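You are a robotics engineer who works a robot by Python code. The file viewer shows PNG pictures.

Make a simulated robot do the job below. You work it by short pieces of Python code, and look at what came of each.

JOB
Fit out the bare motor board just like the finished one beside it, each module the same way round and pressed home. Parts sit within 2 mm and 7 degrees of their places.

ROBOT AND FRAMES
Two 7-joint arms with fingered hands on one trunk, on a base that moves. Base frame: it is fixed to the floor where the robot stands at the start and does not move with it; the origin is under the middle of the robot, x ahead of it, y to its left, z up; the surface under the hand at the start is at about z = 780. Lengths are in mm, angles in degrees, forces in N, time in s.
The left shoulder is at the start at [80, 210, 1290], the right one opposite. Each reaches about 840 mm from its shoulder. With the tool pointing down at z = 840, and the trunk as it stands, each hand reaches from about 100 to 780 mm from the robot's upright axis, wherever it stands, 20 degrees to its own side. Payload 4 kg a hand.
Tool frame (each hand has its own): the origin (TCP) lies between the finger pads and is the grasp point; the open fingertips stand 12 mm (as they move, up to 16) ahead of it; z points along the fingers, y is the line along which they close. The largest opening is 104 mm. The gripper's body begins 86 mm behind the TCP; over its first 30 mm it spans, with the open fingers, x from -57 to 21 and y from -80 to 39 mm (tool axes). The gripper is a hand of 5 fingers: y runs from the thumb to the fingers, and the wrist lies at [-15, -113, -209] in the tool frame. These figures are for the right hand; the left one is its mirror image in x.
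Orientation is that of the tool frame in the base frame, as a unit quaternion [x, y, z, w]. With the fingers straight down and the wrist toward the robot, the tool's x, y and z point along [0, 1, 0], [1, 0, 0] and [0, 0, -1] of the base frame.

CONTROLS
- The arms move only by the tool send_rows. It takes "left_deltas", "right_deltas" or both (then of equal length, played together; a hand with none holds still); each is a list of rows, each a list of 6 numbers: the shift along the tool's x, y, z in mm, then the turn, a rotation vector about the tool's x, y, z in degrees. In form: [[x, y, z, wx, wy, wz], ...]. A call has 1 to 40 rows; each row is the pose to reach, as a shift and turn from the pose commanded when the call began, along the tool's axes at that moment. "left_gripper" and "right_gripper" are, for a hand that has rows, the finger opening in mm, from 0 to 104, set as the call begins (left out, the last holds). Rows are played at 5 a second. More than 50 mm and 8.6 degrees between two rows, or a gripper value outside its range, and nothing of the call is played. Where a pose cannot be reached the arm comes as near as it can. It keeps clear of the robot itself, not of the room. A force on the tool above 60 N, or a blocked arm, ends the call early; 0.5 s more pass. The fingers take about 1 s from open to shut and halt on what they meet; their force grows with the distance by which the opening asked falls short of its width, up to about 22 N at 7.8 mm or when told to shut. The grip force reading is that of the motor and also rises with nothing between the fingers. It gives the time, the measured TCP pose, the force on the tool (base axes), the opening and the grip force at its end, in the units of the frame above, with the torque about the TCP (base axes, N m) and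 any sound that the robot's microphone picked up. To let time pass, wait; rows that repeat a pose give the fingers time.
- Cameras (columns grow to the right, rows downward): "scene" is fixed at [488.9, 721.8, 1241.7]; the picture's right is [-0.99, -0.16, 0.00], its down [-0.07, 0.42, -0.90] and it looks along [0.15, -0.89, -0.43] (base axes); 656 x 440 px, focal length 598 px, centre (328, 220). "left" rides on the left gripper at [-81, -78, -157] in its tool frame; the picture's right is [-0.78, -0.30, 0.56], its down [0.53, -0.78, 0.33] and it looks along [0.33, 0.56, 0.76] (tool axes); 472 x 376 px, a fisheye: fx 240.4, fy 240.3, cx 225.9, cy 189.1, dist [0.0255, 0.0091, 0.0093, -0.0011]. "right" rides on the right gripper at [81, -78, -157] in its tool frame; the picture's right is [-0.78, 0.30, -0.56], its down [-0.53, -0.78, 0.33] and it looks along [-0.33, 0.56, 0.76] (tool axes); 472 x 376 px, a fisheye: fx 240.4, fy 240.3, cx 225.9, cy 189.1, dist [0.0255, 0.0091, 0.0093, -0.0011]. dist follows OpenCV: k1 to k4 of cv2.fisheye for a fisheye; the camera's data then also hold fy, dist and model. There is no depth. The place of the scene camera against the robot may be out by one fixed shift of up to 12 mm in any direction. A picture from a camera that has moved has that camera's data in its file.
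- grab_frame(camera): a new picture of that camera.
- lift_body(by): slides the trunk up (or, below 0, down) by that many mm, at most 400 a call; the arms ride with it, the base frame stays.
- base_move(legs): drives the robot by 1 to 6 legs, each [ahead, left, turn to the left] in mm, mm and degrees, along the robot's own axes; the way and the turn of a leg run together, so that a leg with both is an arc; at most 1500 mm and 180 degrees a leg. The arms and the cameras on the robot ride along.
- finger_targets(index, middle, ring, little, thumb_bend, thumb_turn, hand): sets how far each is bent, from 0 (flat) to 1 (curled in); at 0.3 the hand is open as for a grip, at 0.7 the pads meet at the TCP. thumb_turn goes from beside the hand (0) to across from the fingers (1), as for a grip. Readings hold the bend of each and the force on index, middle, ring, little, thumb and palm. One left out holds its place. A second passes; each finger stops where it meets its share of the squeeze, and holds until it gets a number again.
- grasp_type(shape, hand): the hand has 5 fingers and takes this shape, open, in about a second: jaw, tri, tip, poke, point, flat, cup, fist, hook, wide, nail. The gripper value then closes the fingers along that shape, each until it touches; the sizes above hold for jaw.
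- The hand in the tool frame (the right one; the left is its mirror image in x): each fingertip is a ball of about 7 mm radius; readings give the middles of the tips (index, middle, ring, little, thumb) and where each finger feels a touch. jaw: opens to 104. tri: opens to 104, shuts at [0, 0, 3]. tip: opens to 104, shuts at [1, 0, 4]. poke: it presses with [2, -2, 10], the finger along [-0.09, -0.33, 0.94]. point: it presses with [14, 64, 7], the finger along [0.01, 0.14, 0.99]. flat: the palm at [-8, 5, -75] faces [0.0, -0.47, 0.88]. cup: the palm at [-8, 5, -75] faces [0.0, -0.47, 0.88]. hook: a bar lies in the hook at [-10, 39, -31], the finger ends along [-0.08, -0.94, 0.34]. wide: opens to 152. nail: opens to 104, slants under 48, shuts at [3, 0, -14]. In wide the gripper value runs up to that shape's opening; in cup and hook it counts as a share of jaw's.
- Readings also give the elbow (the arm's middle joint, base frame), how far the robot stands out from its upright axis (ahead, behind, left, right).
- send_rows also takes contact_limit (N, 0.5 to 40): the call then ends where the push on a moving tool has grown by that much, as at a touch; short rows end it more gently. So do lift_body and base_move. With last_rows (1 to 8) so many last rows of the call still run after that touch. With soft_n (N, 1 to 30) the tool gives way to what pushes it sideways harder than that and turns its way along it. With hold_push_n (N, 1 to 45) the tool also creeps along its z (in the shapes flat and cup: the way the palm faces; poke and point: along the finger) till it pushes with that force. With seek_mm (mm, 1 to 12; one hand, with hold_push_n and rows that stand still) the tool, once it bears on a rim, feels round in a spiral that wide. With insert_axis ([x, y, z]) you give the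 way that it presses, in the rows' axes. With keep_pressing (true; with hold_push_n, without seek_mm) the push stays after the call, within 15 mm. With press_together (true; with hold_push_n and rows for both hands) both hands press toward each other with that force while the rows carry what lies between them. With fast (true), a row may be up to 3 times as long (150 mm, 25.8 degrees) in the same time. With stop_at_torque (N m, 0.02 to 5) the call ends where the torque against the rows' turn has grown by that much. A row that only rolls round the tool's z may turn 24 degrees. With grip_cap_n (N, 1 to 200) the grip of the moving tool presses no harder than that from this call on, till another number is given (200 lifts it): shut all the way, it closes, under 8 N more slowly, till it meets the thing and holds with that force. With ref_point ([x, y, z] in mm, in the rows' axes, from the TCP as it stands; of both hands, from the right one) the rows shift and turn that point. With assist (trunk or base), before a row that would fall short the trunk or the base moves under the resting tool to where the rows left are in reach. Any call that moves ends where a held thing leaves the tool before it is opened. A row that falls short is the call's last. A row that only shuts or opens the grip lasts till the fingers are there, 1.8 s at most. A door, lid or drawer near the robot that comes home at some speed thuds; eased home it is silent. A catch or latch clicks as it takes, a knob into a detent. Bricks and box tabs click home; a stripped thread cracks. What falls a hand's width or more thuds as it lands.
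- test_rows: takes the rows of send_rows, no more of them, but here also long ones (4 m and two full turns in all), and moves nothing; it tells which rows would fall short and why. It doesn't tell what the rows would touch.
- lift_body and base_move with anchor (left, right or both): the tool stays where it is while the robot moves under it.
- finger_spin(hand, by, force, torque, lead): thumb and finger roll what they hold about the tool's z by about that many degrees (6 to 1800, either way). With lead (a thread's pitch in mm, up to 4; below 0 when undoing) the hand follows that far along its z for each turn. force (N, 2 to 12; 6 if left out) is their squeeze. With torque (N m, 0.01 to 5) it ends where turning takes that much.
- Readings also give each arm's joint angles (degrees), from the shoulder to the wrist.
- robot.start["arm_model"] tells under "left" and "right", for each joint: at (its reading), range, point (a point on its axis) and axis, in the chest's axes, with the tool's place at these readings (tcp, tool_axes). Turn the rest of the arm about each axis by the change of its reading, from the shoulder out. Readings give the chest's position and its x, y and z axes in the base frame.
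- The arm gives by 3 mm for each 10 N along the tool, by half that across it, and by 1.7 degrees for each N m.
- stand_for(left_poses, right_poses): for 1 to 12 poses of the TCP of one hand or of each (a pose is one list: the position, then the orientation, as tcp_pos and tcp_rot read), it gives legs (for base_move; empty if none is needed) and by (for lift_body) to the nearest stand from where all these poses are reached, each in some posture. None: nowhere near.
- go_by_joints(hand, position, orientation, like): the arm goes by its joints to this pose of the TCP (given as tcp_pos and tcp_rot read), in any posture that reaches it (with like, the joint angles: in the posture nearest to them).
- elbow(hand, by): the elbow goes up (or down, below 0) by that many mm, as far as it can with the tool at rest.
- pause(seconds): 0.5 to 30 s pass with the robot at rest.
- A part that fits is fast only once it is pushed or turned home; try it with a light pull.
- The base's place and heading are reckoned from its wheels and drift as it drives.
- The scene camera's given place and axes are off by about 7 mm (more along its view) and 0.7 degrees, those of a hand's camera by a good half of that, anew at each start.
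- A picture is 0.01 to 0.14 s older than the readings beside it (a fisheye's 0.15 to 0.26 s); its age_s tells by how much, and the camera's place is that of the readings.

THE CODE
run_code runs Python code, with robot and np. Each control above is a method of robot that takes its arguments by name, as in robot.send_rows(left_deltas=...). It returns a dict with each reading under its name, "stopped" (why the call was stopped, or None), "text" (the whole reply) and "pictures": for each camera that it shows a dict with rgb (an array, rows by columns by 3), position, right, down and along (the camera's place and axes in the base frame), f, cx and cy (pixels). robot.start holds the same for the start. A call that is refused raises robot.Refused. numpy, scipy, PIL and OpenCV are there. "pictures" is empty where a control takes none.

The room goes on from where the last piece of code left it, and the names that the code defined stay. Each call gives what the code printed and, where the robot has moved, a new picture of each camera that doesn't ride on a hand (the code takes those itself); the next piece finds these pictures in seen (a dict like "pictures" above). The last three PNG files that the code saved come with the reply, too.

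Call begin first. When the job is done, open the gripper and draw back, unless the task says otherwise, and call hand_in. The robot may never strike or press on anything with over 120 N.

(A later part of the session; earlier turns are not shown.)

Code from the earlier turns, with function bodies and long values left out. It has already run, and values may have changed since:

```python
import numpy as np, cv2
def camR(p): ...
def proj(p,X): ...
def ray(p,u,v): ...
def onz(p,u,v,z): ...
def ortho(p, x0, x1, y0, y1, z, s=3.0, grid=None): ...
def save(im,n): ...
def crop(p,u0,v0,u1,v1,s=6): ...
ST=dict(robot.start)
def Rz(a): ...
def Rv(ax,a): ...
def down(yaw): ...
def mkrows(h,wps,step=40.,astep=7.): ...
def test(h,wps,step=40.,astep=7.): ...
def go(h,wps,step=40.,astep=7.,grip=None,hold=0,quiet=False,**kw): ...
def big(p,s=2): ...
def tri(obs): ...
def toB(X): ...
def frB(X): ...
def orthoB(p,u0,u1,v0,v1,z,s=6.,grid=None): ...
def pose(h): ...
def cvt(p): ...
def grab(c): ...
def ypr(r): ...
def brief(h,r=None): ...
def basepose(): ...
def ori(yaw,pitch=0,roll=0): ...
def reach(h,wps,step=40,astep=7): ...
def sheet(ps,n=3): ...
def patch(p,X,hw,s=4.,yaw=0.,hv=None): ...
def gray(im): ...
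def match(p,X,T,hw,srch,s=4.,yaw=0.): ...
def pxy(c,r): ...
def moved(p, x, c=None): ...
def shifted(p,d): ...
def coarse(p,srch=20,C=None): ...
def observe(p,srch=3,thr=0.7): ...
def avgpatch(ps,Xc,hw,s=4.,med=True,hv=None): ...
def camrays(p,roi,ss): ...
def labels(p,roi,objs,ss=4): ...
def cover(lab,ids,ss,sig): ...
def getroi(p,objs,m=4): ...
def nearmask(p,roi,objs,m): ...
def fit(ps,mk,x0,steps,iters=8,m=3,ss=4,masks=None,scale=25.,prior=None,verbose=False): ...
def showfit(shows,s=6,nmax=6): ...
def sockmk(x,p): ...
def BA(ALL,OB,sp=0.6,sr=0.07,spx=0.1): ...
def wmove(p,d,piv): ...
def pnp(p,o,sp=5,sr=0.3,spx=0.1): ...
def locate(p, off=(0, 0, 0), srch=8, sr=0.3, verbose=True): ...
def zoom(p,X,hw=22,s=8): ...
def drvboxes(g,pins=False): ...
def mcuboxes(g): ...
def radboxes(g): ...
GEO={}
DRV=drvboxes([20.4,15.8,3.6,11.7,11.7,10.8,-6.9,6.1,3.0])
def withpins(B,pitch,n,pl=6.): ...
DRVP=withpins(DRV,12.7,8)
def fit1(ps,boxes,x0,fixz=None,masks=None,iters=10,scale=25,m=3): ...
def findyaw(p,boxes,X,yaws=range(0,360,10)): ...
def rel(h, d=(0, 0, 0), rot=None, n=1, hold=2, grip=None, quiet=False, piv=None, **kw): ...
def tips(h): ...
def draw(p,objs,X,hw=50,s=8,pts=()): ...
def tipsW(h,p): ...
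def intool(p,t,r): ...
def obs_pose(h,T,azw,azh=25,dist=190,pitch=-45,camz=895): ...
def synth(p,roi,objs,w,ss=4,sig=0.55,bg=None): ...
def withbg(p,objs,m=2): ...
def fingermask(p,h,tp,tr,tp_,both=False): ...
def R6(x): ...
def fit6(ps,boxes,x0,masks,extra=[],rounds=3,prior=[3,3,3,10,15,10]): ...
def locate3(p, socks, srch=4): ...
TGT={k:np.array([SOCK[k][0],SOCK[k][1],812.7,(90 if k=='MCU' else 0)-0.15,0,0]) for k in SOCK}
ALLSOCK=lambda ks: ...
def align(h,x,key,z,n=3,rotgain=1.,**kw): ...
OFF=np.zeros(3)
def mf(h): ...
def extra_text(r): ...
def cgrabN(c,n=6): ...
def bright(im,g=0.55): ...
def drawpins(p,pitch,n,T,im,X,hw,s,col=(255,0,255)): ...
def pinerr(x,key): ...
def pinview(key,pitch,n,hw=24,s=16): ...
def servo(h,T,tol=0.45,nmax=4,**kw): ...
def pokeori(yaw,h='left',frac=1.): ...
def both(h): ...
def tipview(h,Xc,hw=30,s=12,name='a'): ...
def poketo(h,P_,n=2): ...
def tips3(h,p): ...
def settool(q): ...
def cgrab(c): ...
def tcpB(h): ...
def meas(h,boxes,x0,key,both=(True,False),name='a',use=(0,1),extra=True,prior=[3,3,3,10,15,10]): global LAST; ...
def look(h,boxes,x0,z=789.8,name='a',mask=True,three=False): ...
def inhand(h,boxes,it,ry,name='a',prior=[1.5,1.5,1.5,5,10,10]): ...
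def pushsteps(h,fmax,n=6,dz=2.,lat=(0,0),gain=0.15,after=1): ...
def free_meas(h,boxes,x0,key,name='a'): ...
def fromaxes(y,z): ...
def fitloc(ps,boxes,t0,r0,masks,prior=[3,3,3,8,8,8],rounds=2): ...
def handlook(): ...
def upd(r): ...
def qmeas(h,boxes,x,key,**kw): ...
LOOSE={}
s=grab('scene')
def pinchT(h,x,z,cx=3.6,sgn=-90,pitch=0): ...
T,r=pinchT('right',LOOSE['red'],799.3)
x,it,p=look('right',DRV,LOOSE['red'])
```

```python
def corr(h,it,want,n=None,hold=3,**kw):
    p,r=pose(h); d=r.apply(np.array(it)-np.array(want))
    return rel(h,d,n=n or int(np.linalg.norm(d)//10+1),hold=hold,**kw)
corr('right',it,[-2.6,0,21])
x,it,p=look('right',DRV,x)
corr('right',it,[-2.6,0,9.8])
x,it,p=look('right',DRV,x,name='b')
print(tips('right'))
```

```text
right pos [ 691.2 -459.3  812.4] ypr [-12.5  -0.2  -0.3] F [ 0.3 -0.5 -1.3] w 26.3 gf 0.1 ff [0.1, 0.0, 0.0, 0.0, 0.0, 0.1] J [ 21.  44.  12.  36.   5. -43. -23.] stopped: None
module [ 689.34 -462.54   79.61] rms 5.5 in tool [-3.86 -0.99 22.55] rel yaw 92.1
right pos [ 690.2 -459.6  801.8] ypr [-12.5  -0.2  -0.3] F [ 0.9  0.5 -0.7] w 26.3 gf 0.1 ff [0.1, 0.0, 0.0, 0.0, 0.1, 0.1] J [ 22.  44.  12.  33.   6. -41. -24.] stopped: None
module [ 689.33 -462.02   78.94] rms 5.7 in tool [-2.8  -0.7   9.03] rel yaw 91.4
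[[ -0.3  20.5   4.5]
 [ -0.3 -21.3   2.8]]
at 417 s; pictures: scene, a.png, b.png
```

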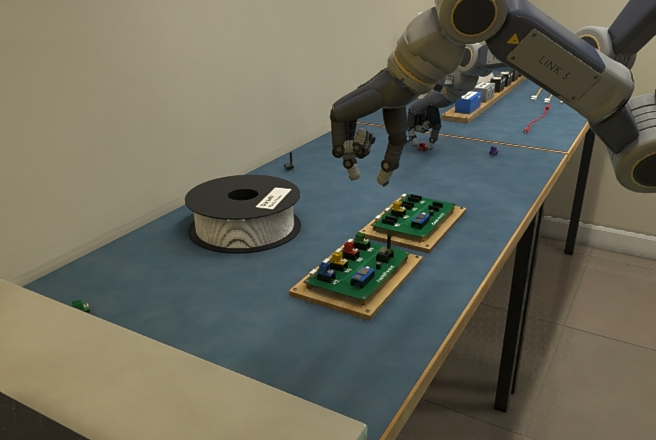

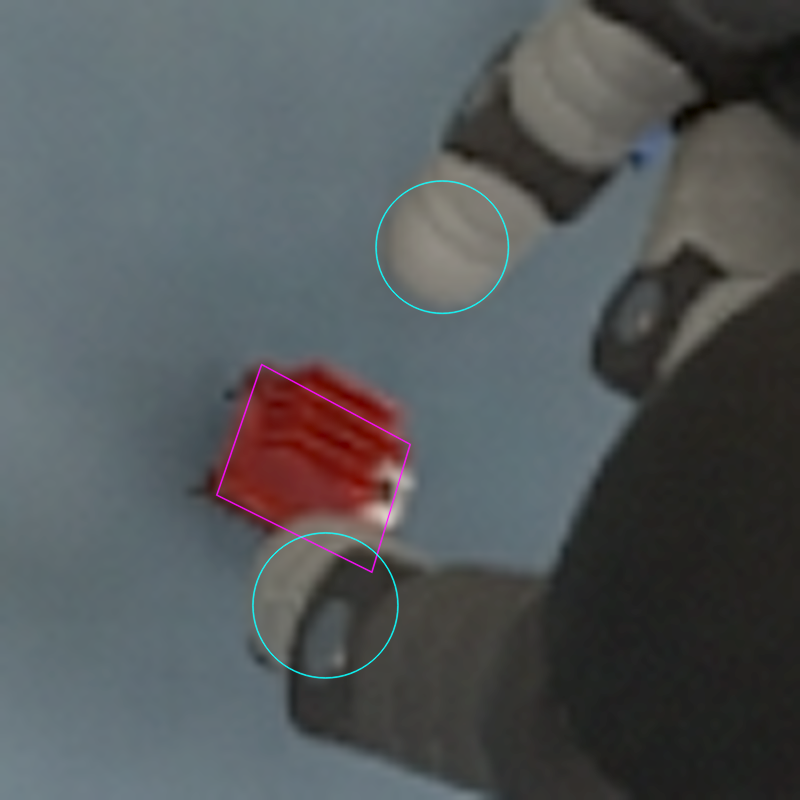

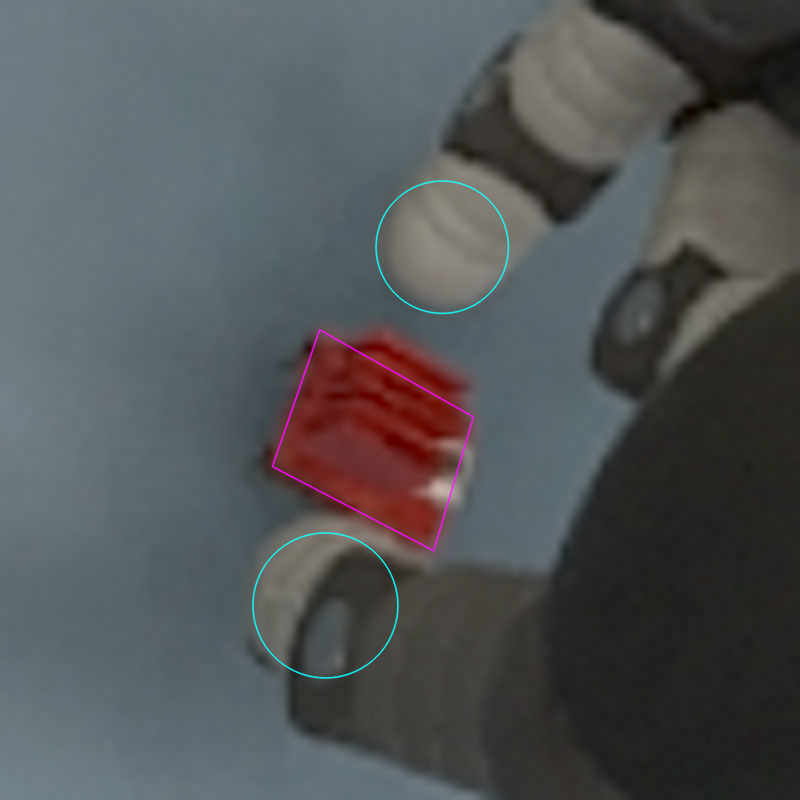

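```python
rel('right',[0,0,0],n=1,hold=8,grip=0,grip_cap_n=5)
print(tips('right'),ST.get('right_touch'))
x,it,p=look('right',DRV,x,name='a')
r=rel('right',[0,0,24],n=3,hold=3); print(extra_text(r))
p=cgrab('right'); save(bright(draw(p,[],p['tp'],50,8,tipsW('right',p)),.7),'b')
```

```text
right pos [ 690.2 -459.6  802. ] ypr [-12.5  -0.2  -0.3] F [-0.4  0.5  0.5] w 5.7 gf 4.7 ff [5.4, 0.1, 0.0, 0.0, 5.2, 0.0] J [ 22.  44.  12.  33.   6. -41. -24.] stopped: None
[[  1.3   9.8   4.9]
 [ -0.6 -12.5   3.6]] [[1.2, 5.1, 4.1], None, None, None, [-0.5, -5.6, 3.2]]
module [ 689.79 -462.26   80.79] rms 4.1 in tool [-2.85 -0.27  9.34] rel yaw 93.3
right pos [ 689.5 -460.1  823.2] ypr [-12.5  -0.2  -0.3] F [-0.9  0.4 -0.1] w 5.7 gf 4.8 ff [5.2, 0.0, 0.0, 0.1, 5.2, 0.0] J [ 21.  43.  12.  39.   5. -46. -22.] stopped: None
[]
at 421 s; pictures: scene, a.png, b.png
```

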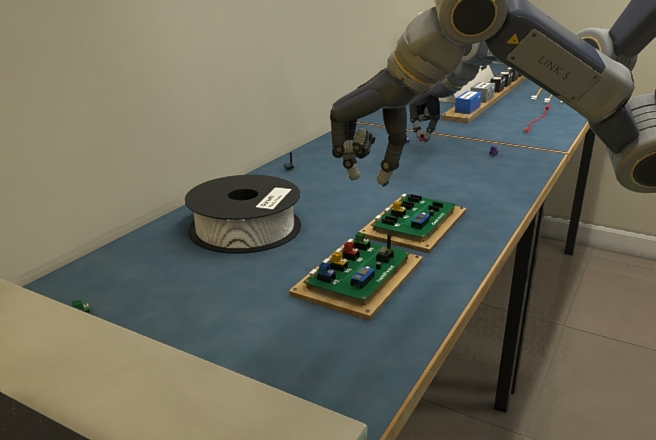

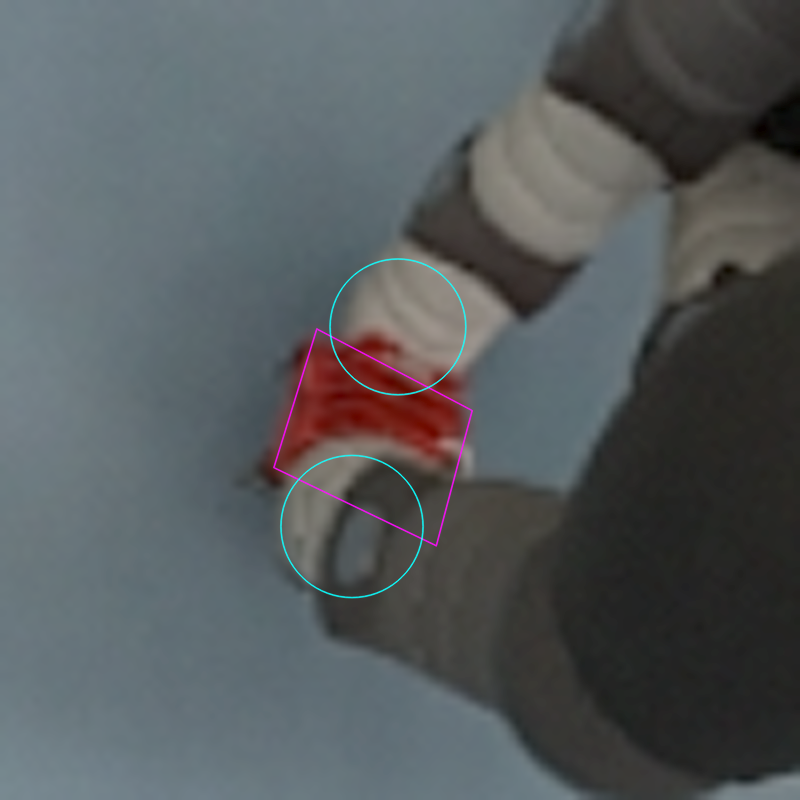

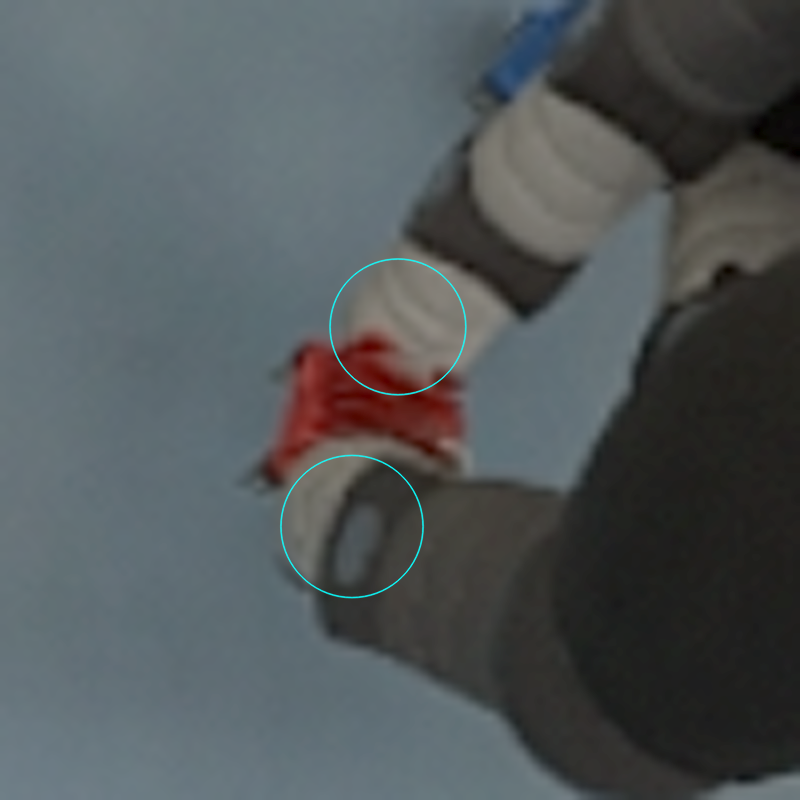

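```python
p0,r0=pose('right')
go('right',[(p0+[0,0,25],r0),([530,-225,850],ori(-30)),([530,-225,812],ori(-30))],step=25,hold=3)
r=rel('right',[0,0,-14],n=7,hold=1,contact_limit=2); print(extra_text(r))
p=cgrab('right'); print(p['tp']); save(bright(draw(p,[],p['tp'],50,8,tipsW('right',p)),.7),'b')
```

```text
right pos [ 532.3 -225.5  814.1] ypr [-29.8   0.1   0.4] F [-0.5 -0.2  0.7] w 5.7 gf 5.2 ff [5.1, 0.0, 0.1, 0.0, 5.2, 0.1] J [-12.   4.   2.  89. -25. -65.  46.] stopped: None
right pos [ 531.  -225.7  800.5] ypr [-29.8  -0.    0.4] F [ 1.3 -0.9  0.5] w 5.7 gf 4.8 ff [5.6, 0.0, 0.1, 0.0, 5.3, 0.0] J [-12.   3.   1.  87. -26. -62.  48.] stopped: None
[]
[ 531.40935954 -223.30431276  798.58234173]
at 427 s; pictures: scene, b.png
```

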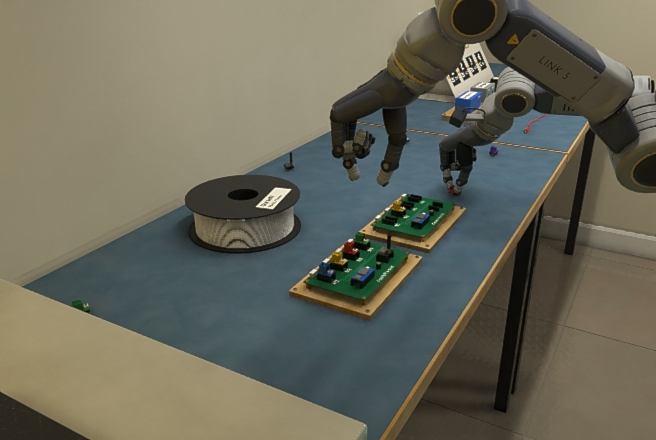

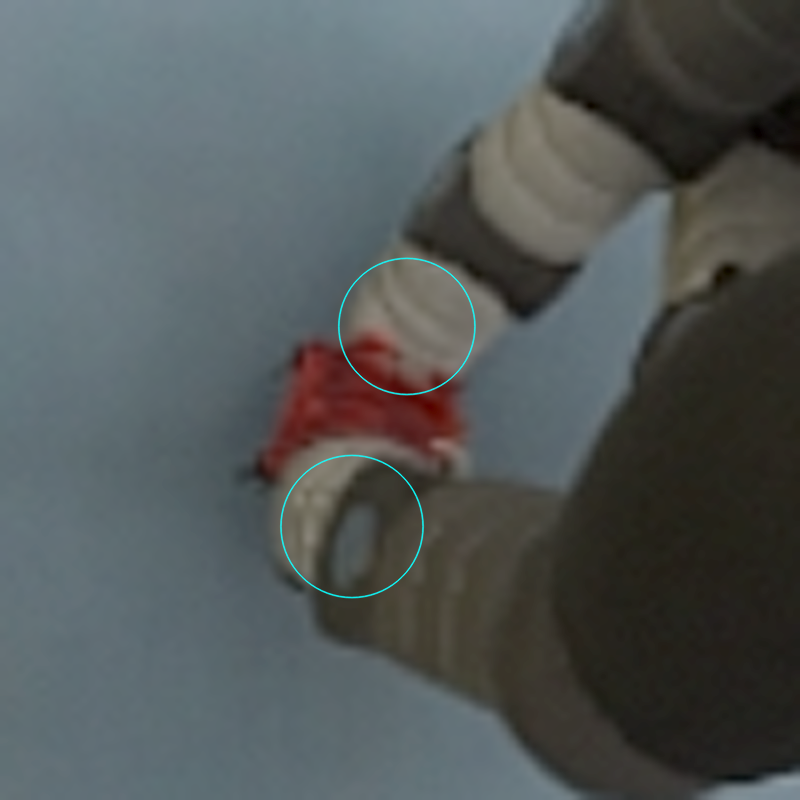

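```python
rel('right',[0,0,0],n=1,hold=4,grip=24)
rel('right',[0,0,30],n=3,hold=3)
x,it,p=look('right',DRV,[530,-226,63])
STG={'red':x.copy()}
T,r=pinchT('right',LOOSE['blue'],799.3)
print(reach('right',[(pose('right')[0]+[0,0,30],None),(T+[0,0,60],r),(T,r)]))
```

```text
right pos [ 530.7 -225.7  800. ] ypr [-29.8   0.1   0.4] F [0.  0.5 0.2] w 24.4 gf 0.1 ff [0.1, 0.0, 0.0, 0.1, 0.0, 0.0] J [-12.   3.   1.  87. -26. -62.  48.] stopped: None
right pos [ 528.9 -224.5  829.5] ypr [-29.8   0.1   0.4] F [-0.2 -0.2 -0.9] w 24.4 gf 0.1 ff [0.0, 0.0, 0.0, 0.0, 0.0, 0.0] J [-12.   4.   1.  92. -25. -67.  45.] stopped: None
module [ 527.89 -224.7    60.24] rms 5.8 in tool [-2.45 -1.07 37.9 ] rel yaw 90.0
(False, 'right hand would fall short: row 10, 11, 12 (row 10: joint 4 at its end (1 is at the shoulder); short by 4.0 mm and 0.0 degrees; the last pose is in reach with the trunk moved by -100.0 mm; with assist the robot looks for a place from which the rows are in reach)\nright fingertips at the last pose, as now bent (base frame): [[543.0, -747.0, 796.0], [520.0, -736.0, 847.0], [506.0, -745.0, 855.0], [497.0, -752.0, 862.0], [515.0, -718.0, 797.0]]')
at 430 s; pictures: scene, a.png
```

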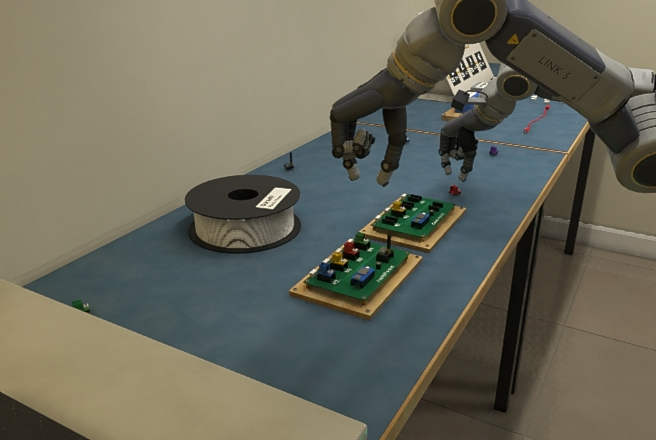

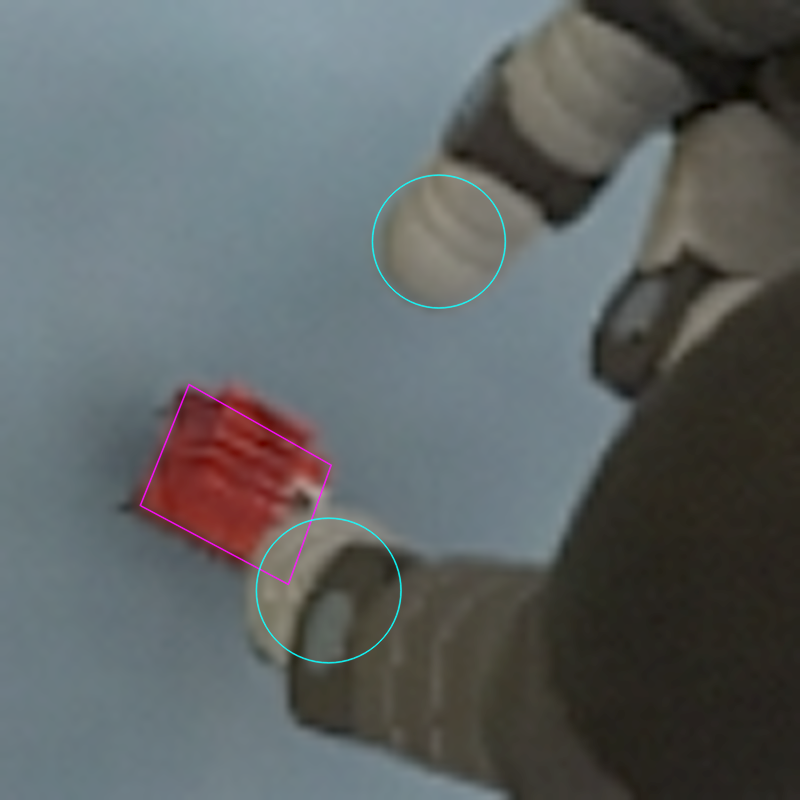

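```python
go('right',[(pose('right')[0]+[0,0,50],None),([520,-450,910],ori(0,-15))],grip=12)
xr=STG['red']
T,r=pinchT('left',xr,799.3,sgn=-88)
wps=[([510,-100,930],ori(-20)),(T+[0,0,80],r),(T+[0,0,35],r)]
print(reach('left',wps+[(T,r),(T+[0,0,60],r),([575,-81,850],ori(-88)),([575,-81,820],ori(-88))]))
go('left',wps,grip=24,hold=4)
x,it,p=look('left',DRV,xr)
print(obs_pose('right',TGT['M3'][:2],48,13,190)[0])
```

```text
right pos [ 522.7 -451.8  910.4] ypr [ -0.1 -15.3  -0.1] F [ 0.2 -0.2  0. ] w 10.4 gf 0.0 ff [0.0, 0.0, 0.0, 0.1, 0.0, 0.1] J [ 22.  11.  28.  94.  35. -69. -52.] stopped: None
(True, 'every row is in reach\nleft fingertips at the last pose, as now bent (base frame): [[501.0, -295.0, 818.0], [517.0, -277.0, 869.0], [533.0, -278.0, 878.0], [544.0, -281.0, 884.0], [514.0, -258.0, 819.0]]')
left pos [ 526.3 -218.7  834.3] ypr [-27.7   0.    0. ] F [0.7 1.3 0.2] w 21.3 gf 0.1 ff [0.1, 0.0, 0.1, 0.0, 0.1, 0.0] J [-74.  42.  56.  56. -36. -47.   4.] stopped: None
module [ 527.3  -225.32   60.99] rms 5.5 in tool [-4.42  4.43 45.84] rel yaw 88.7
[ 626.74864017 -193.34133378  839.13856429]
at 437 s; pictures: scene, a.png
```

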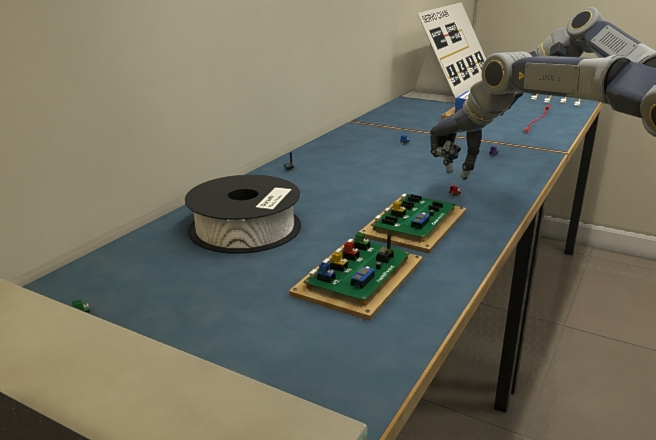

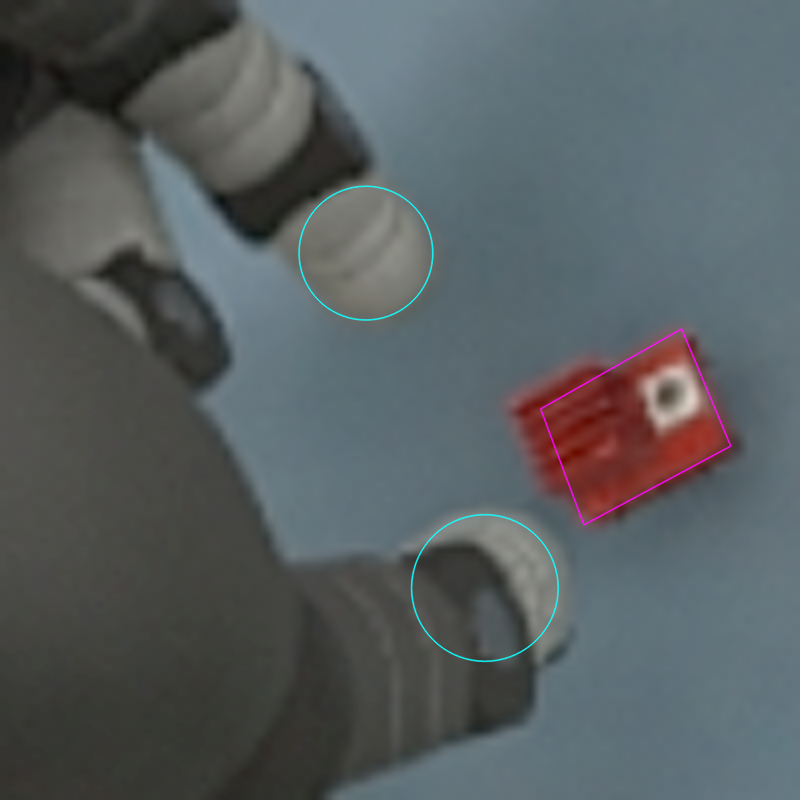

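```python
corr('left',it,[-2.0,0,24],grip=26)
x,it,p=look('left',DRV,x)
corr('left',it,[-2.0,0,14])
x,it,p=look('left',DRV,x)
corr('left',it,[-2.0,0,9.5])
x,it,p=look('left',DRV,x,name='b')
print(tips('left'))
```

```text
left pos [ 531.6 -223.6  815.9] ypr [-27.7   0.    0. ] F [-0.2  0.5  0.3] w 23.4 gf 0.0 ff [0.0, 0.0, 0.0, 0.0, 0.0, 0.0] J [-72.  43.  55.  50. -38. -42.   6.] stopped: None
module [ 526.91 -225.83   61.12] rms 5.3 in tool [-3.83 -1.63 25.69] rel yaw 88.7
left pos [ 528.  -223.8  801.8] ypr [-27.7   0.    0. ] F [-0.6  0.3  0.2] w 23.4 gf 0.0 ff [0.0, 0.1, 0.1, 0.0, 0.0, 0.1] J [-71.  42.  55.  48. -39. -40.   8.] stopped: None
module [ 529.01 -225.94   60.23] rms 5.6 in tool [-1.01  2.15 13.63] rel yaw 87.9
left pos [ 530.2 -224.3  797.4] ypr [-27.7   0.    0. ] F [0.9 0.1 0.8] w 23.4 gf 0.2 ff [0.1, 0.0, 0.0, 0.0, 0.0, 0.0] J [-70.  42.  55.  46. -39. -40.   8.] stopped: None
module [ 526.5  -225.85   60.47] rms 5.3 in tool [-2.77 -0.41  8.89] rel yaw 88.1
[[  0.5  19.6   4.3]
 [ -0.3 -22.2   2.8]]
at 440 s; pictures: scene, a.png, b.png
```

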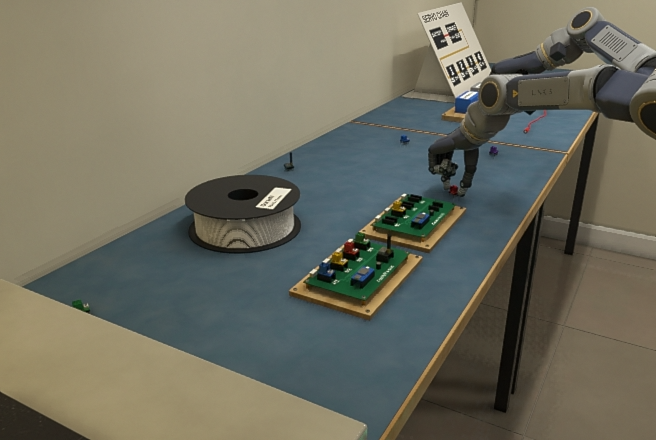

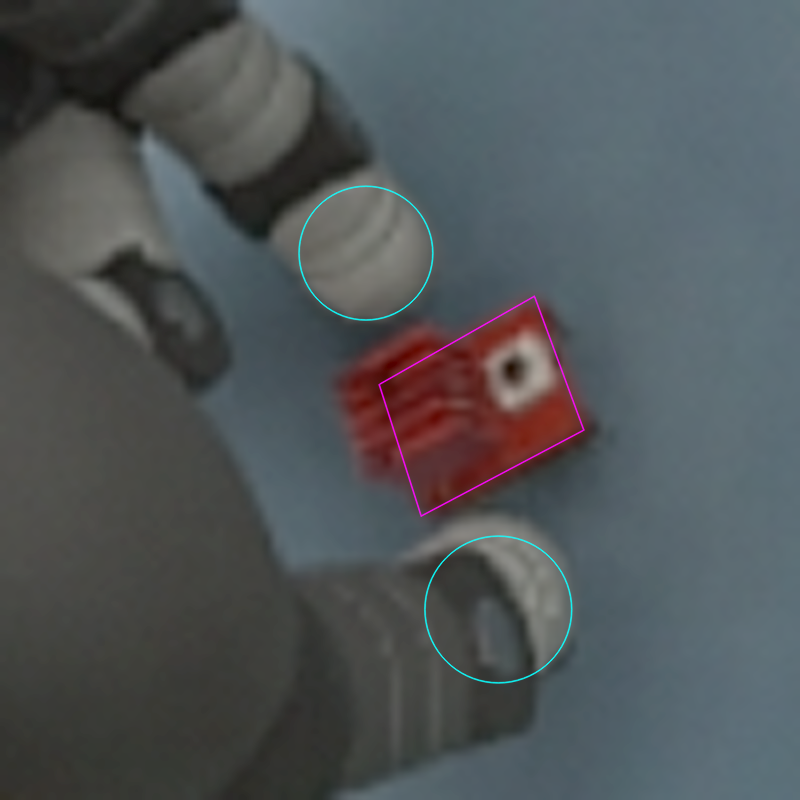

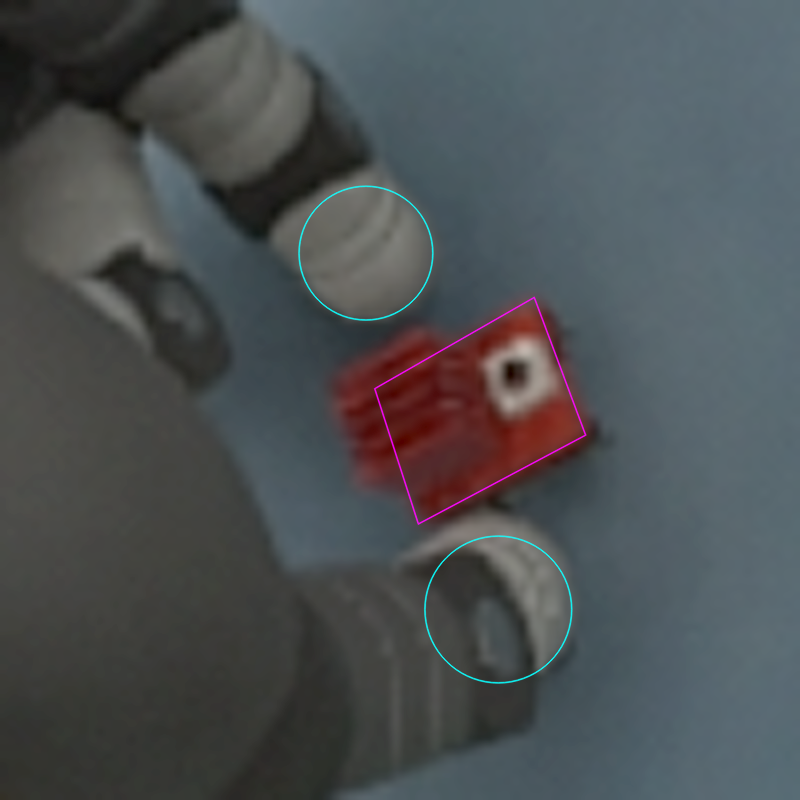

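```python
def look2(h,boxes,x0,z=789.8,name='a'):
    p=cgrab(h)
    try: p=settool(locate(p,off=OFF,sr=0.07))
    except Exception as e: print('no locate',e)
    ms=[fingermask(p,h,p['tp'],p['tr'],tips(h),True)]
    x,sd,rms,sh=fit1([p],boxes,x0,fixz=z,masks=ms)
    t=np.array([*x[:2],z]); it=intool(p,t,Rz(x[2]))[0]
    x4,sd4,rms4,_=fit1([p],boxes,[*t,x[2]],masks=ms)
    print('module',x.round(2),'rms',round(rms,1),'in tool',it.round(2),'rel yaw',round((x[2]-ypr(p['tr'])[0]+180)%360-180,1),'| free z',intool(p,x4[:3],Rz(x4[3]))[0].round(2))
    save(bright(draw(p,[(boxes[:1],t,Rz(x[2]))],p['tp'],50,8,tipsW(h,p)),.7),name)
    return x,it,p
x,it,p=look2('left',DRV,x)
save(big(p),'b')
```

```text
locate n 7 corr [ 0.91 -0.11  0.65  0.   -0.02 -0.05] err 0.05 0.09
module [ 527.62 -225.87   60.58] rms 5.7 in tool [-2.55 -0.14  9.52] rel yaw 88.3 | free z [-2.33  0.08  9.94]
at 440 s; pictures: a.png, b.png
```

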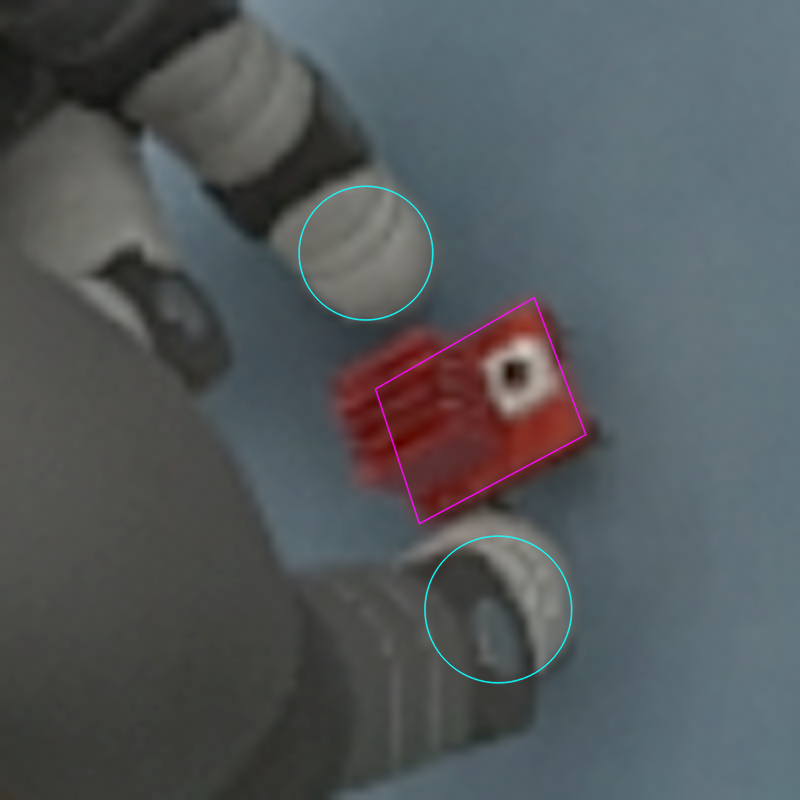

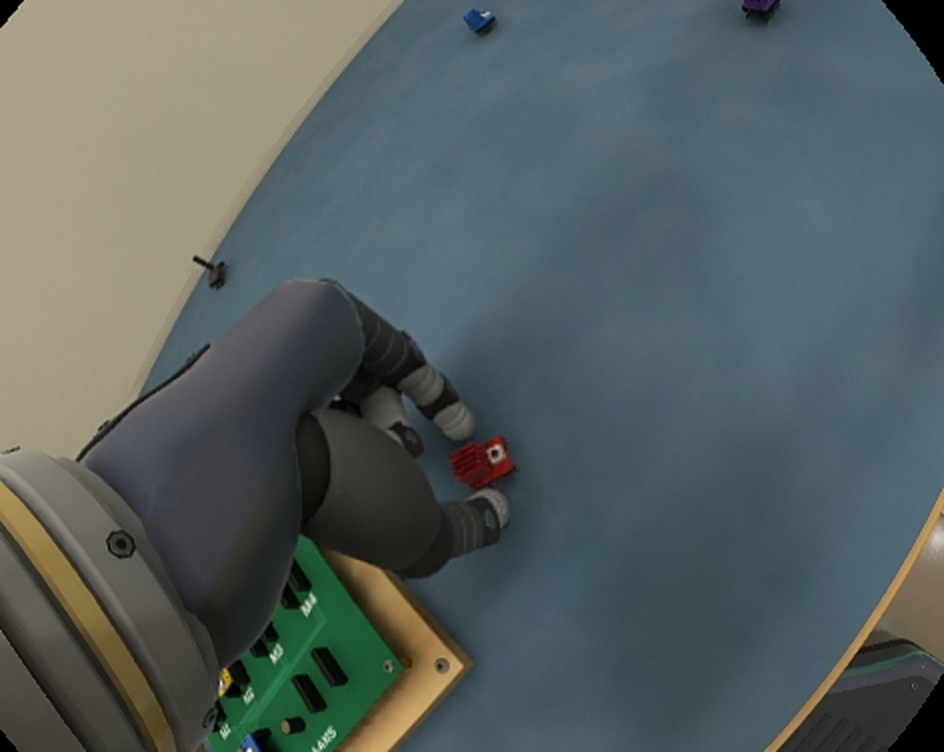

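```python
corr('left',it,[-2.0,-0.2,9.4])
rel('left',[0,0,0],n=1,hold=8,grip=0,grip_cap_n=6)
print(tips('left'),ST.get('left_touch'))
x,it,p=look2('left',DRV,x)
r=rel('left',[0,0,24],n=3,hold=3); print(extra_text(r))
p=cgrab('left'); save(bright(draw(p,[],p['tp'],50,8,tipsW('left',p)),.7),'b')
```

```text
left pos [ 530.3 -224.2  797.3] ypr [-27.7   0.    0. ] F [-0.1 -0.4 -1.2] w 23.4 gf 0.1 ff [0.1, 0.0, 0.0, 0.0, 0.0, 0.0] J [-70.  42.  55.  46. -39. -40.   8.] stopped: None
left pos [ 529.1 -223.8  798.7] ypr [-27.7   0.    0. ] F [ 0.4 -0.3  2.4] w 2.2 gf 5.5 ff [6.7, 0.1, 0.0, 0.0, 6.1, 0.0] J [-70.  42.  54.  46. -39. -40.   8.] stopped: None
[[ -0.8   6.8   5.3]
 [  0.6 -13.    2.6]] [[-0.7, 3.8, 4.9], None, None, None, [-0.4, -7.9, 3.5]]
locate n 7 corr [-1.48 -0.04  1.15  0.03 -0.05  0.04] err 0.08 0.11
module [ 526.17 -226.06   59.45] rms 6.1 in tool [-2.11 -1.49 10.3 ] rel yaw 87.1 | free z [-2.13 -1.34 10.69]
left pos [ 530.1 -225.1  822.7] ypr [-27.7   0.    0. ] F [-0.8  0.3  0.4] w 2.3 gf 6.6 ff [6.5, 0.1, 0.1, 0.0, 6.0, 0.1] J [-72.  43.  54.  51. -37. -44.   6.] stopped: None
[]
at 445 s; pictures: scene, a.png, b.png
```

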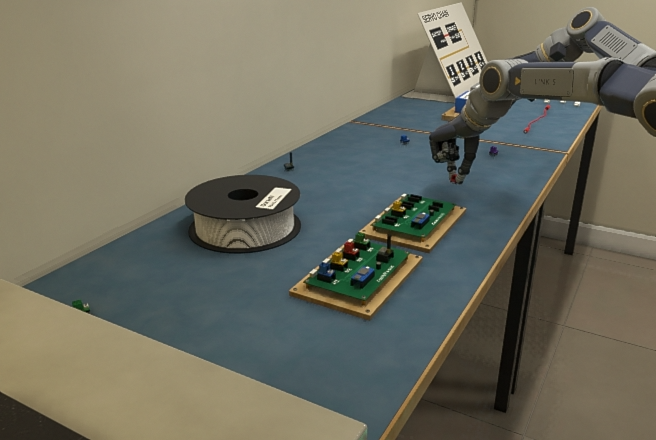

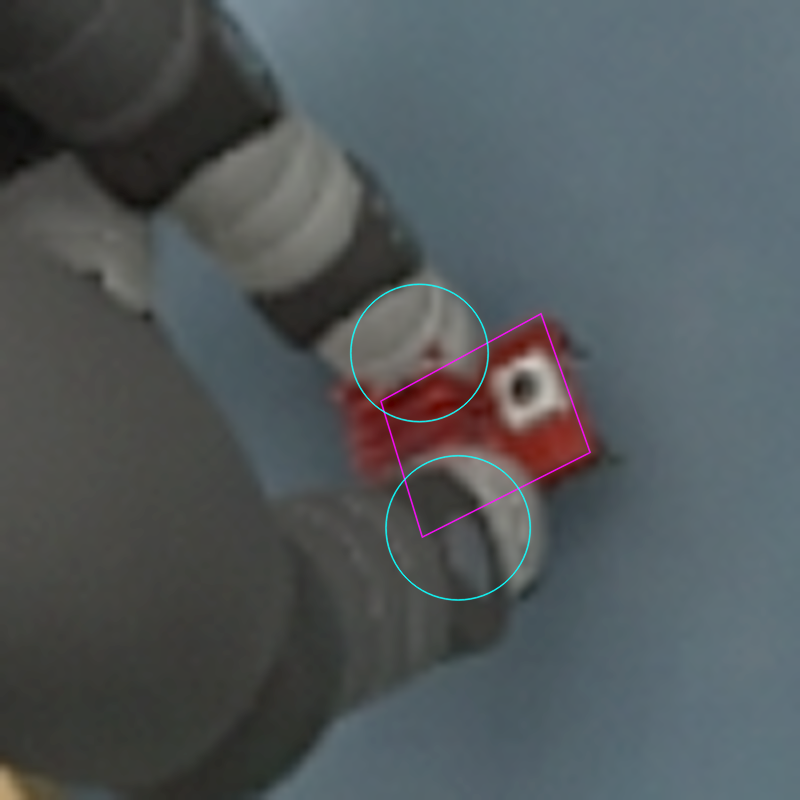

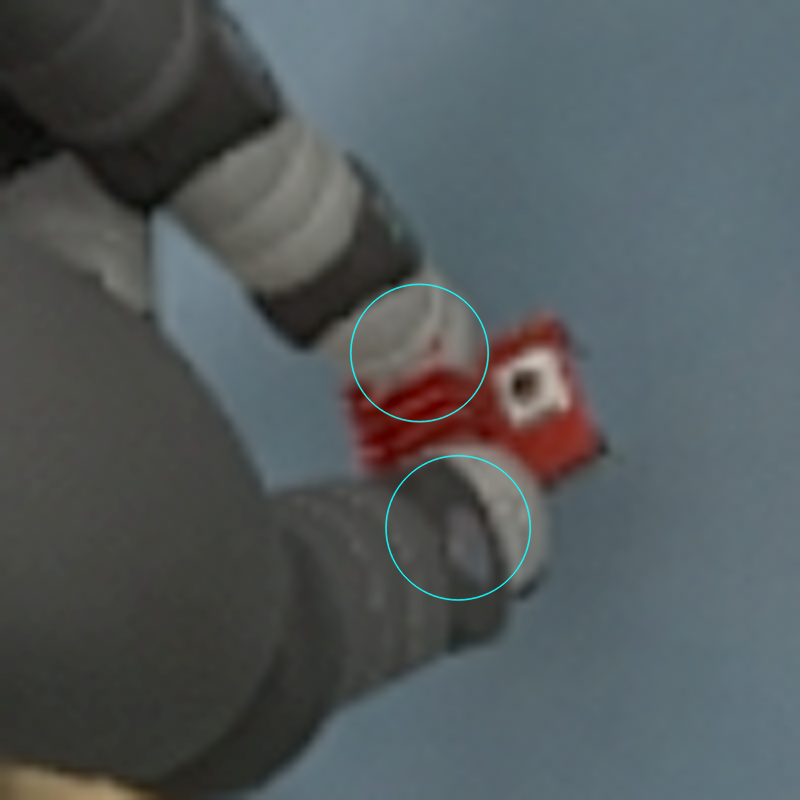

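```python
IT=np.array([-2.1,-1.3,10.3]); key='M3'
r=ori(-87); T=np.array([*TGT[key][:2],829])-r.apply(IT)
p0,r0=pose('left')
go('left',[(p0+[0,0,35],r0),(T+[0,0,22],r),(T,r)],step=25,astep=6,hold=2)
print(ST['left_elbow'])
Po,Ro=obs_pose('right',TGT[key][:2],48,13,190)
wps=[(Po+[0,-70,50],Ro),(Po,Ro)]
print(reach('right',wps))
go('right',wps,hold=4)
x=meas('left',DRVP,[*TGT[key][:2],829,0,0,0],key)
save(np.hstack([big(q) for q in LAST['qs']]),'b')
```

```text
left pos [575.1 -81.6 840.2] ypr [-87.1   0.1  -0.1] F [0.  0.2 0. ] w 2.3 gf 5.8 ff [6.4, 0.0, 0.1, 0.0, 6.1, 0.1] J [-38.  45.  47.  47.   6. -80. -88.] stopped: None
[279.9, -57.9, 1069.6]
(True, 'every row is in reach\nright fingertips at the last pose, as now bent (base frame): [[529.0, -397.0, 846.0], [485.0, -419.0, 870.0], [482.0, -436.0, 874.0], [479.0, -448.0, 878.0], [510.0, -403.0, 828.0]]')
right pos [ 627.4 -194.3  840.5] ypr [ 34.5 -44.5   0.4] F [-0.2 -0.3 -0.6] w 10.4 gf 0.1 ff [0.0, 0.1, 0.0, 0.1, 0.1, 0.0] J [   3.   12.   20.   59.   90.  -54. -108.] stopped: None
locate n 12 corr [ 0.   -0.99 -0.03 -0.02 -0.01  0.03] err 0.11 0.3
 feats ['M1', 'M2', 'M3', 'M4', 'cap'] [-0.22  0.42  0.18 -0.03  0.02 -0.  ] [0.12 0.04 0.05 0.04 0.07]
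module [570.78 -80.21 831.18   0.01  -0.82   1.71] err [-0.52  0.89 18.48  0.16 -0.82  1.71] pins [-0.38  1.19 12.79] rms 7.2 tcp [573.51 -81.67 840.69] in tool [-2.62 -1.57  9.52]
at 451 s; pictures: scene, a.png, b.png
```

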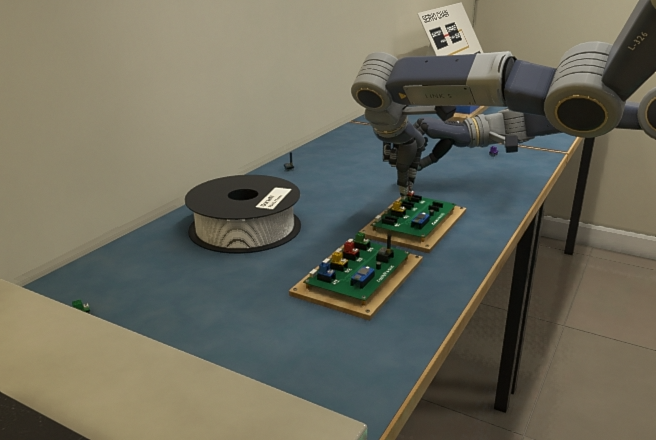

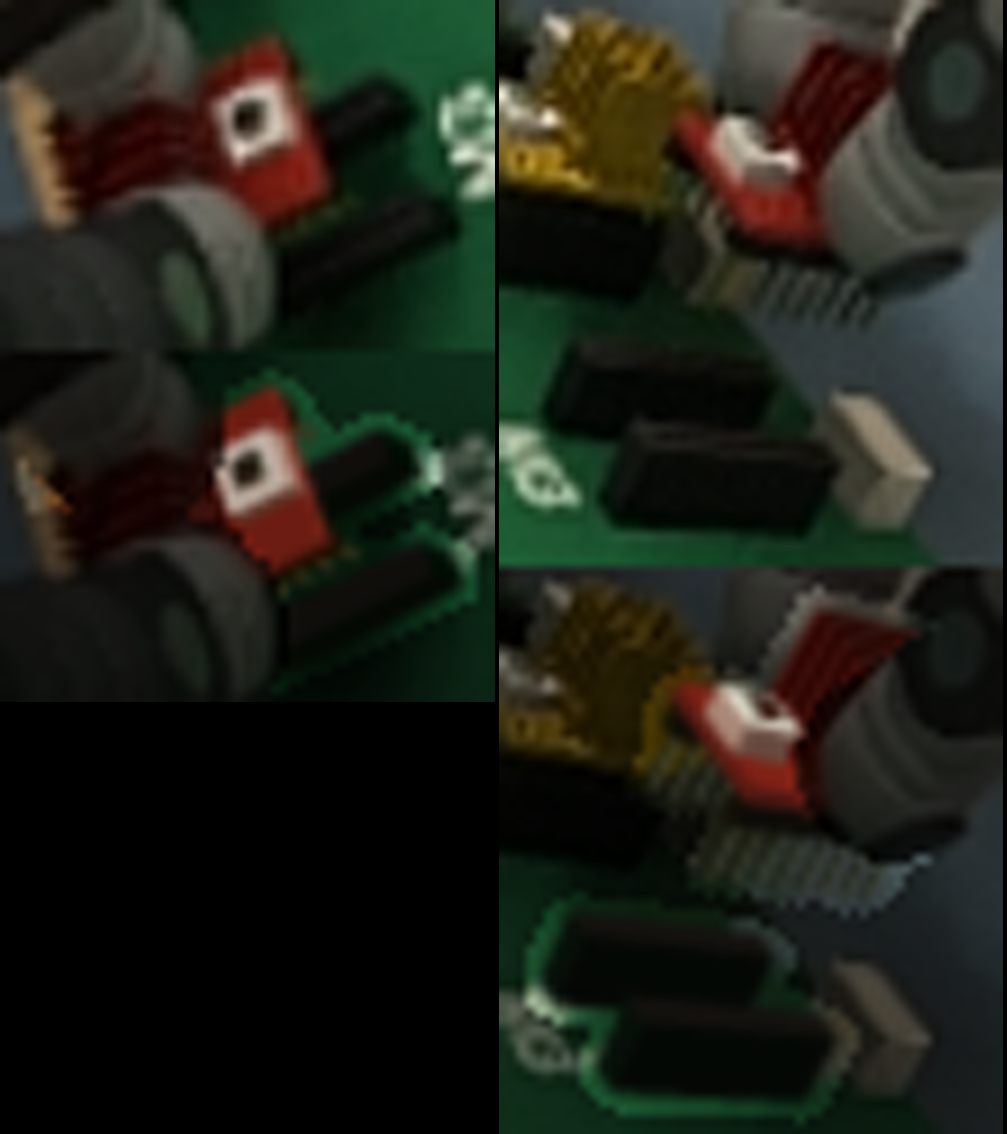

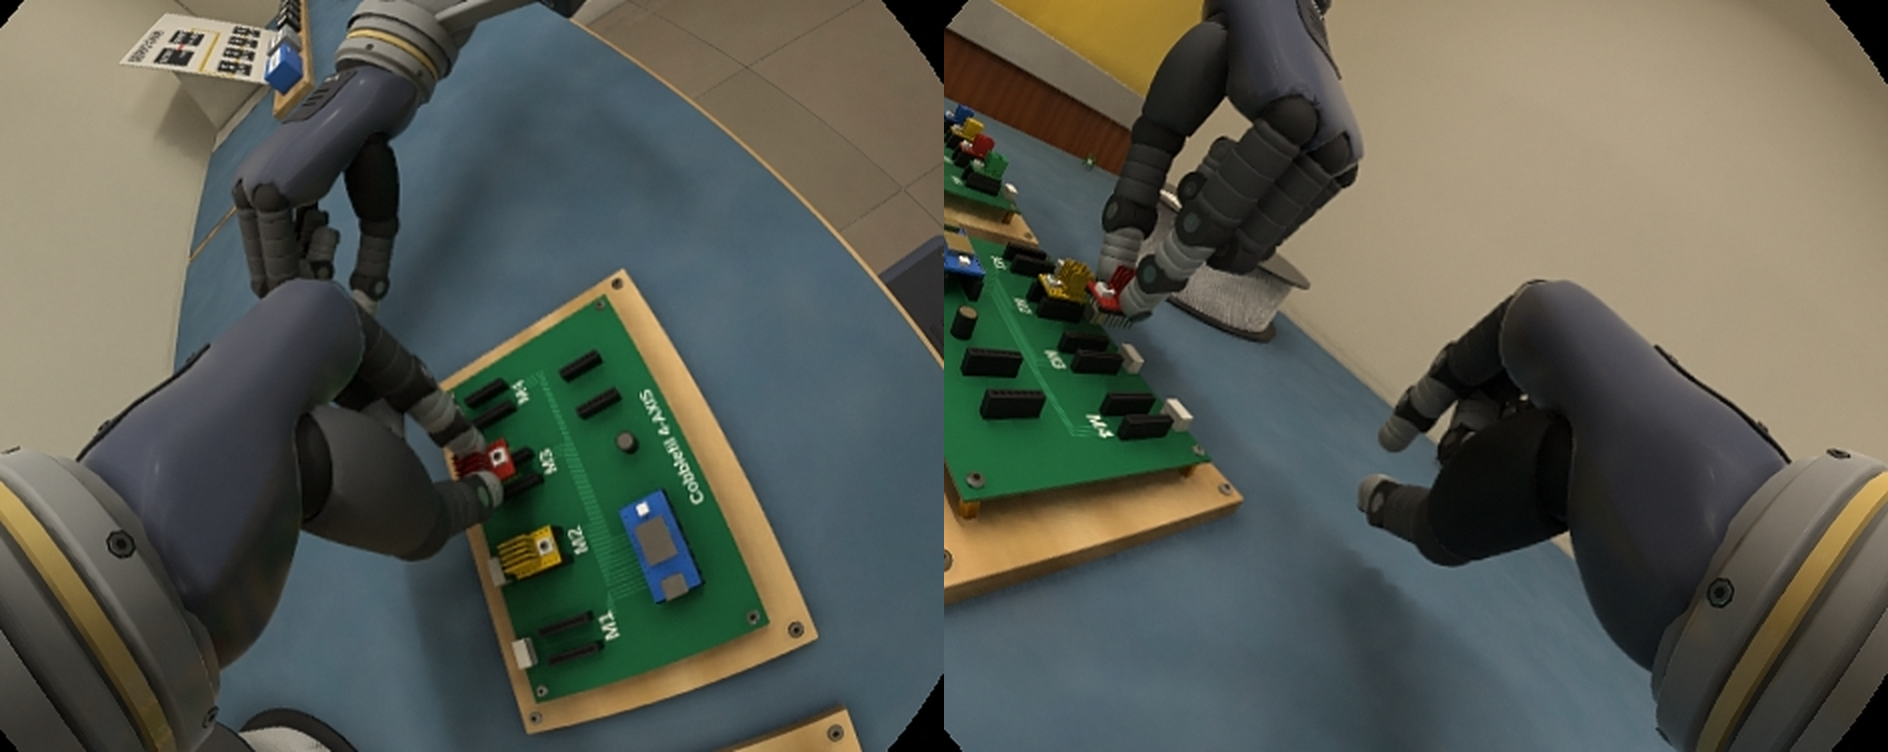

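```python
x=align('left',x,key,824,hold=3,quiet=True)
x=qmeas('left',DRVP,x,key)
x=align('left',x,key,821,n=2,hold=3,quiet=True)
x=qmeas('left',DRVP,x,key)
save(pinview(key,12.7,8),'b'); print(mf('left'))
```

```text
err [-0.25  0.58  9.82  1.41  3.35  1.23] pins [-0.85  0.78  4.14] tcp [574.2 -81.6 832.6]
   err [-0.08 -0.36  7.96  1.12  0.76 -0.28] pins [-0.22 -0.41  2.26] tcp [573.8 -82.6 830.9]
[-0.2  0.2  0. ]
at 454 s; pictures: scene, a.png, b.png
```

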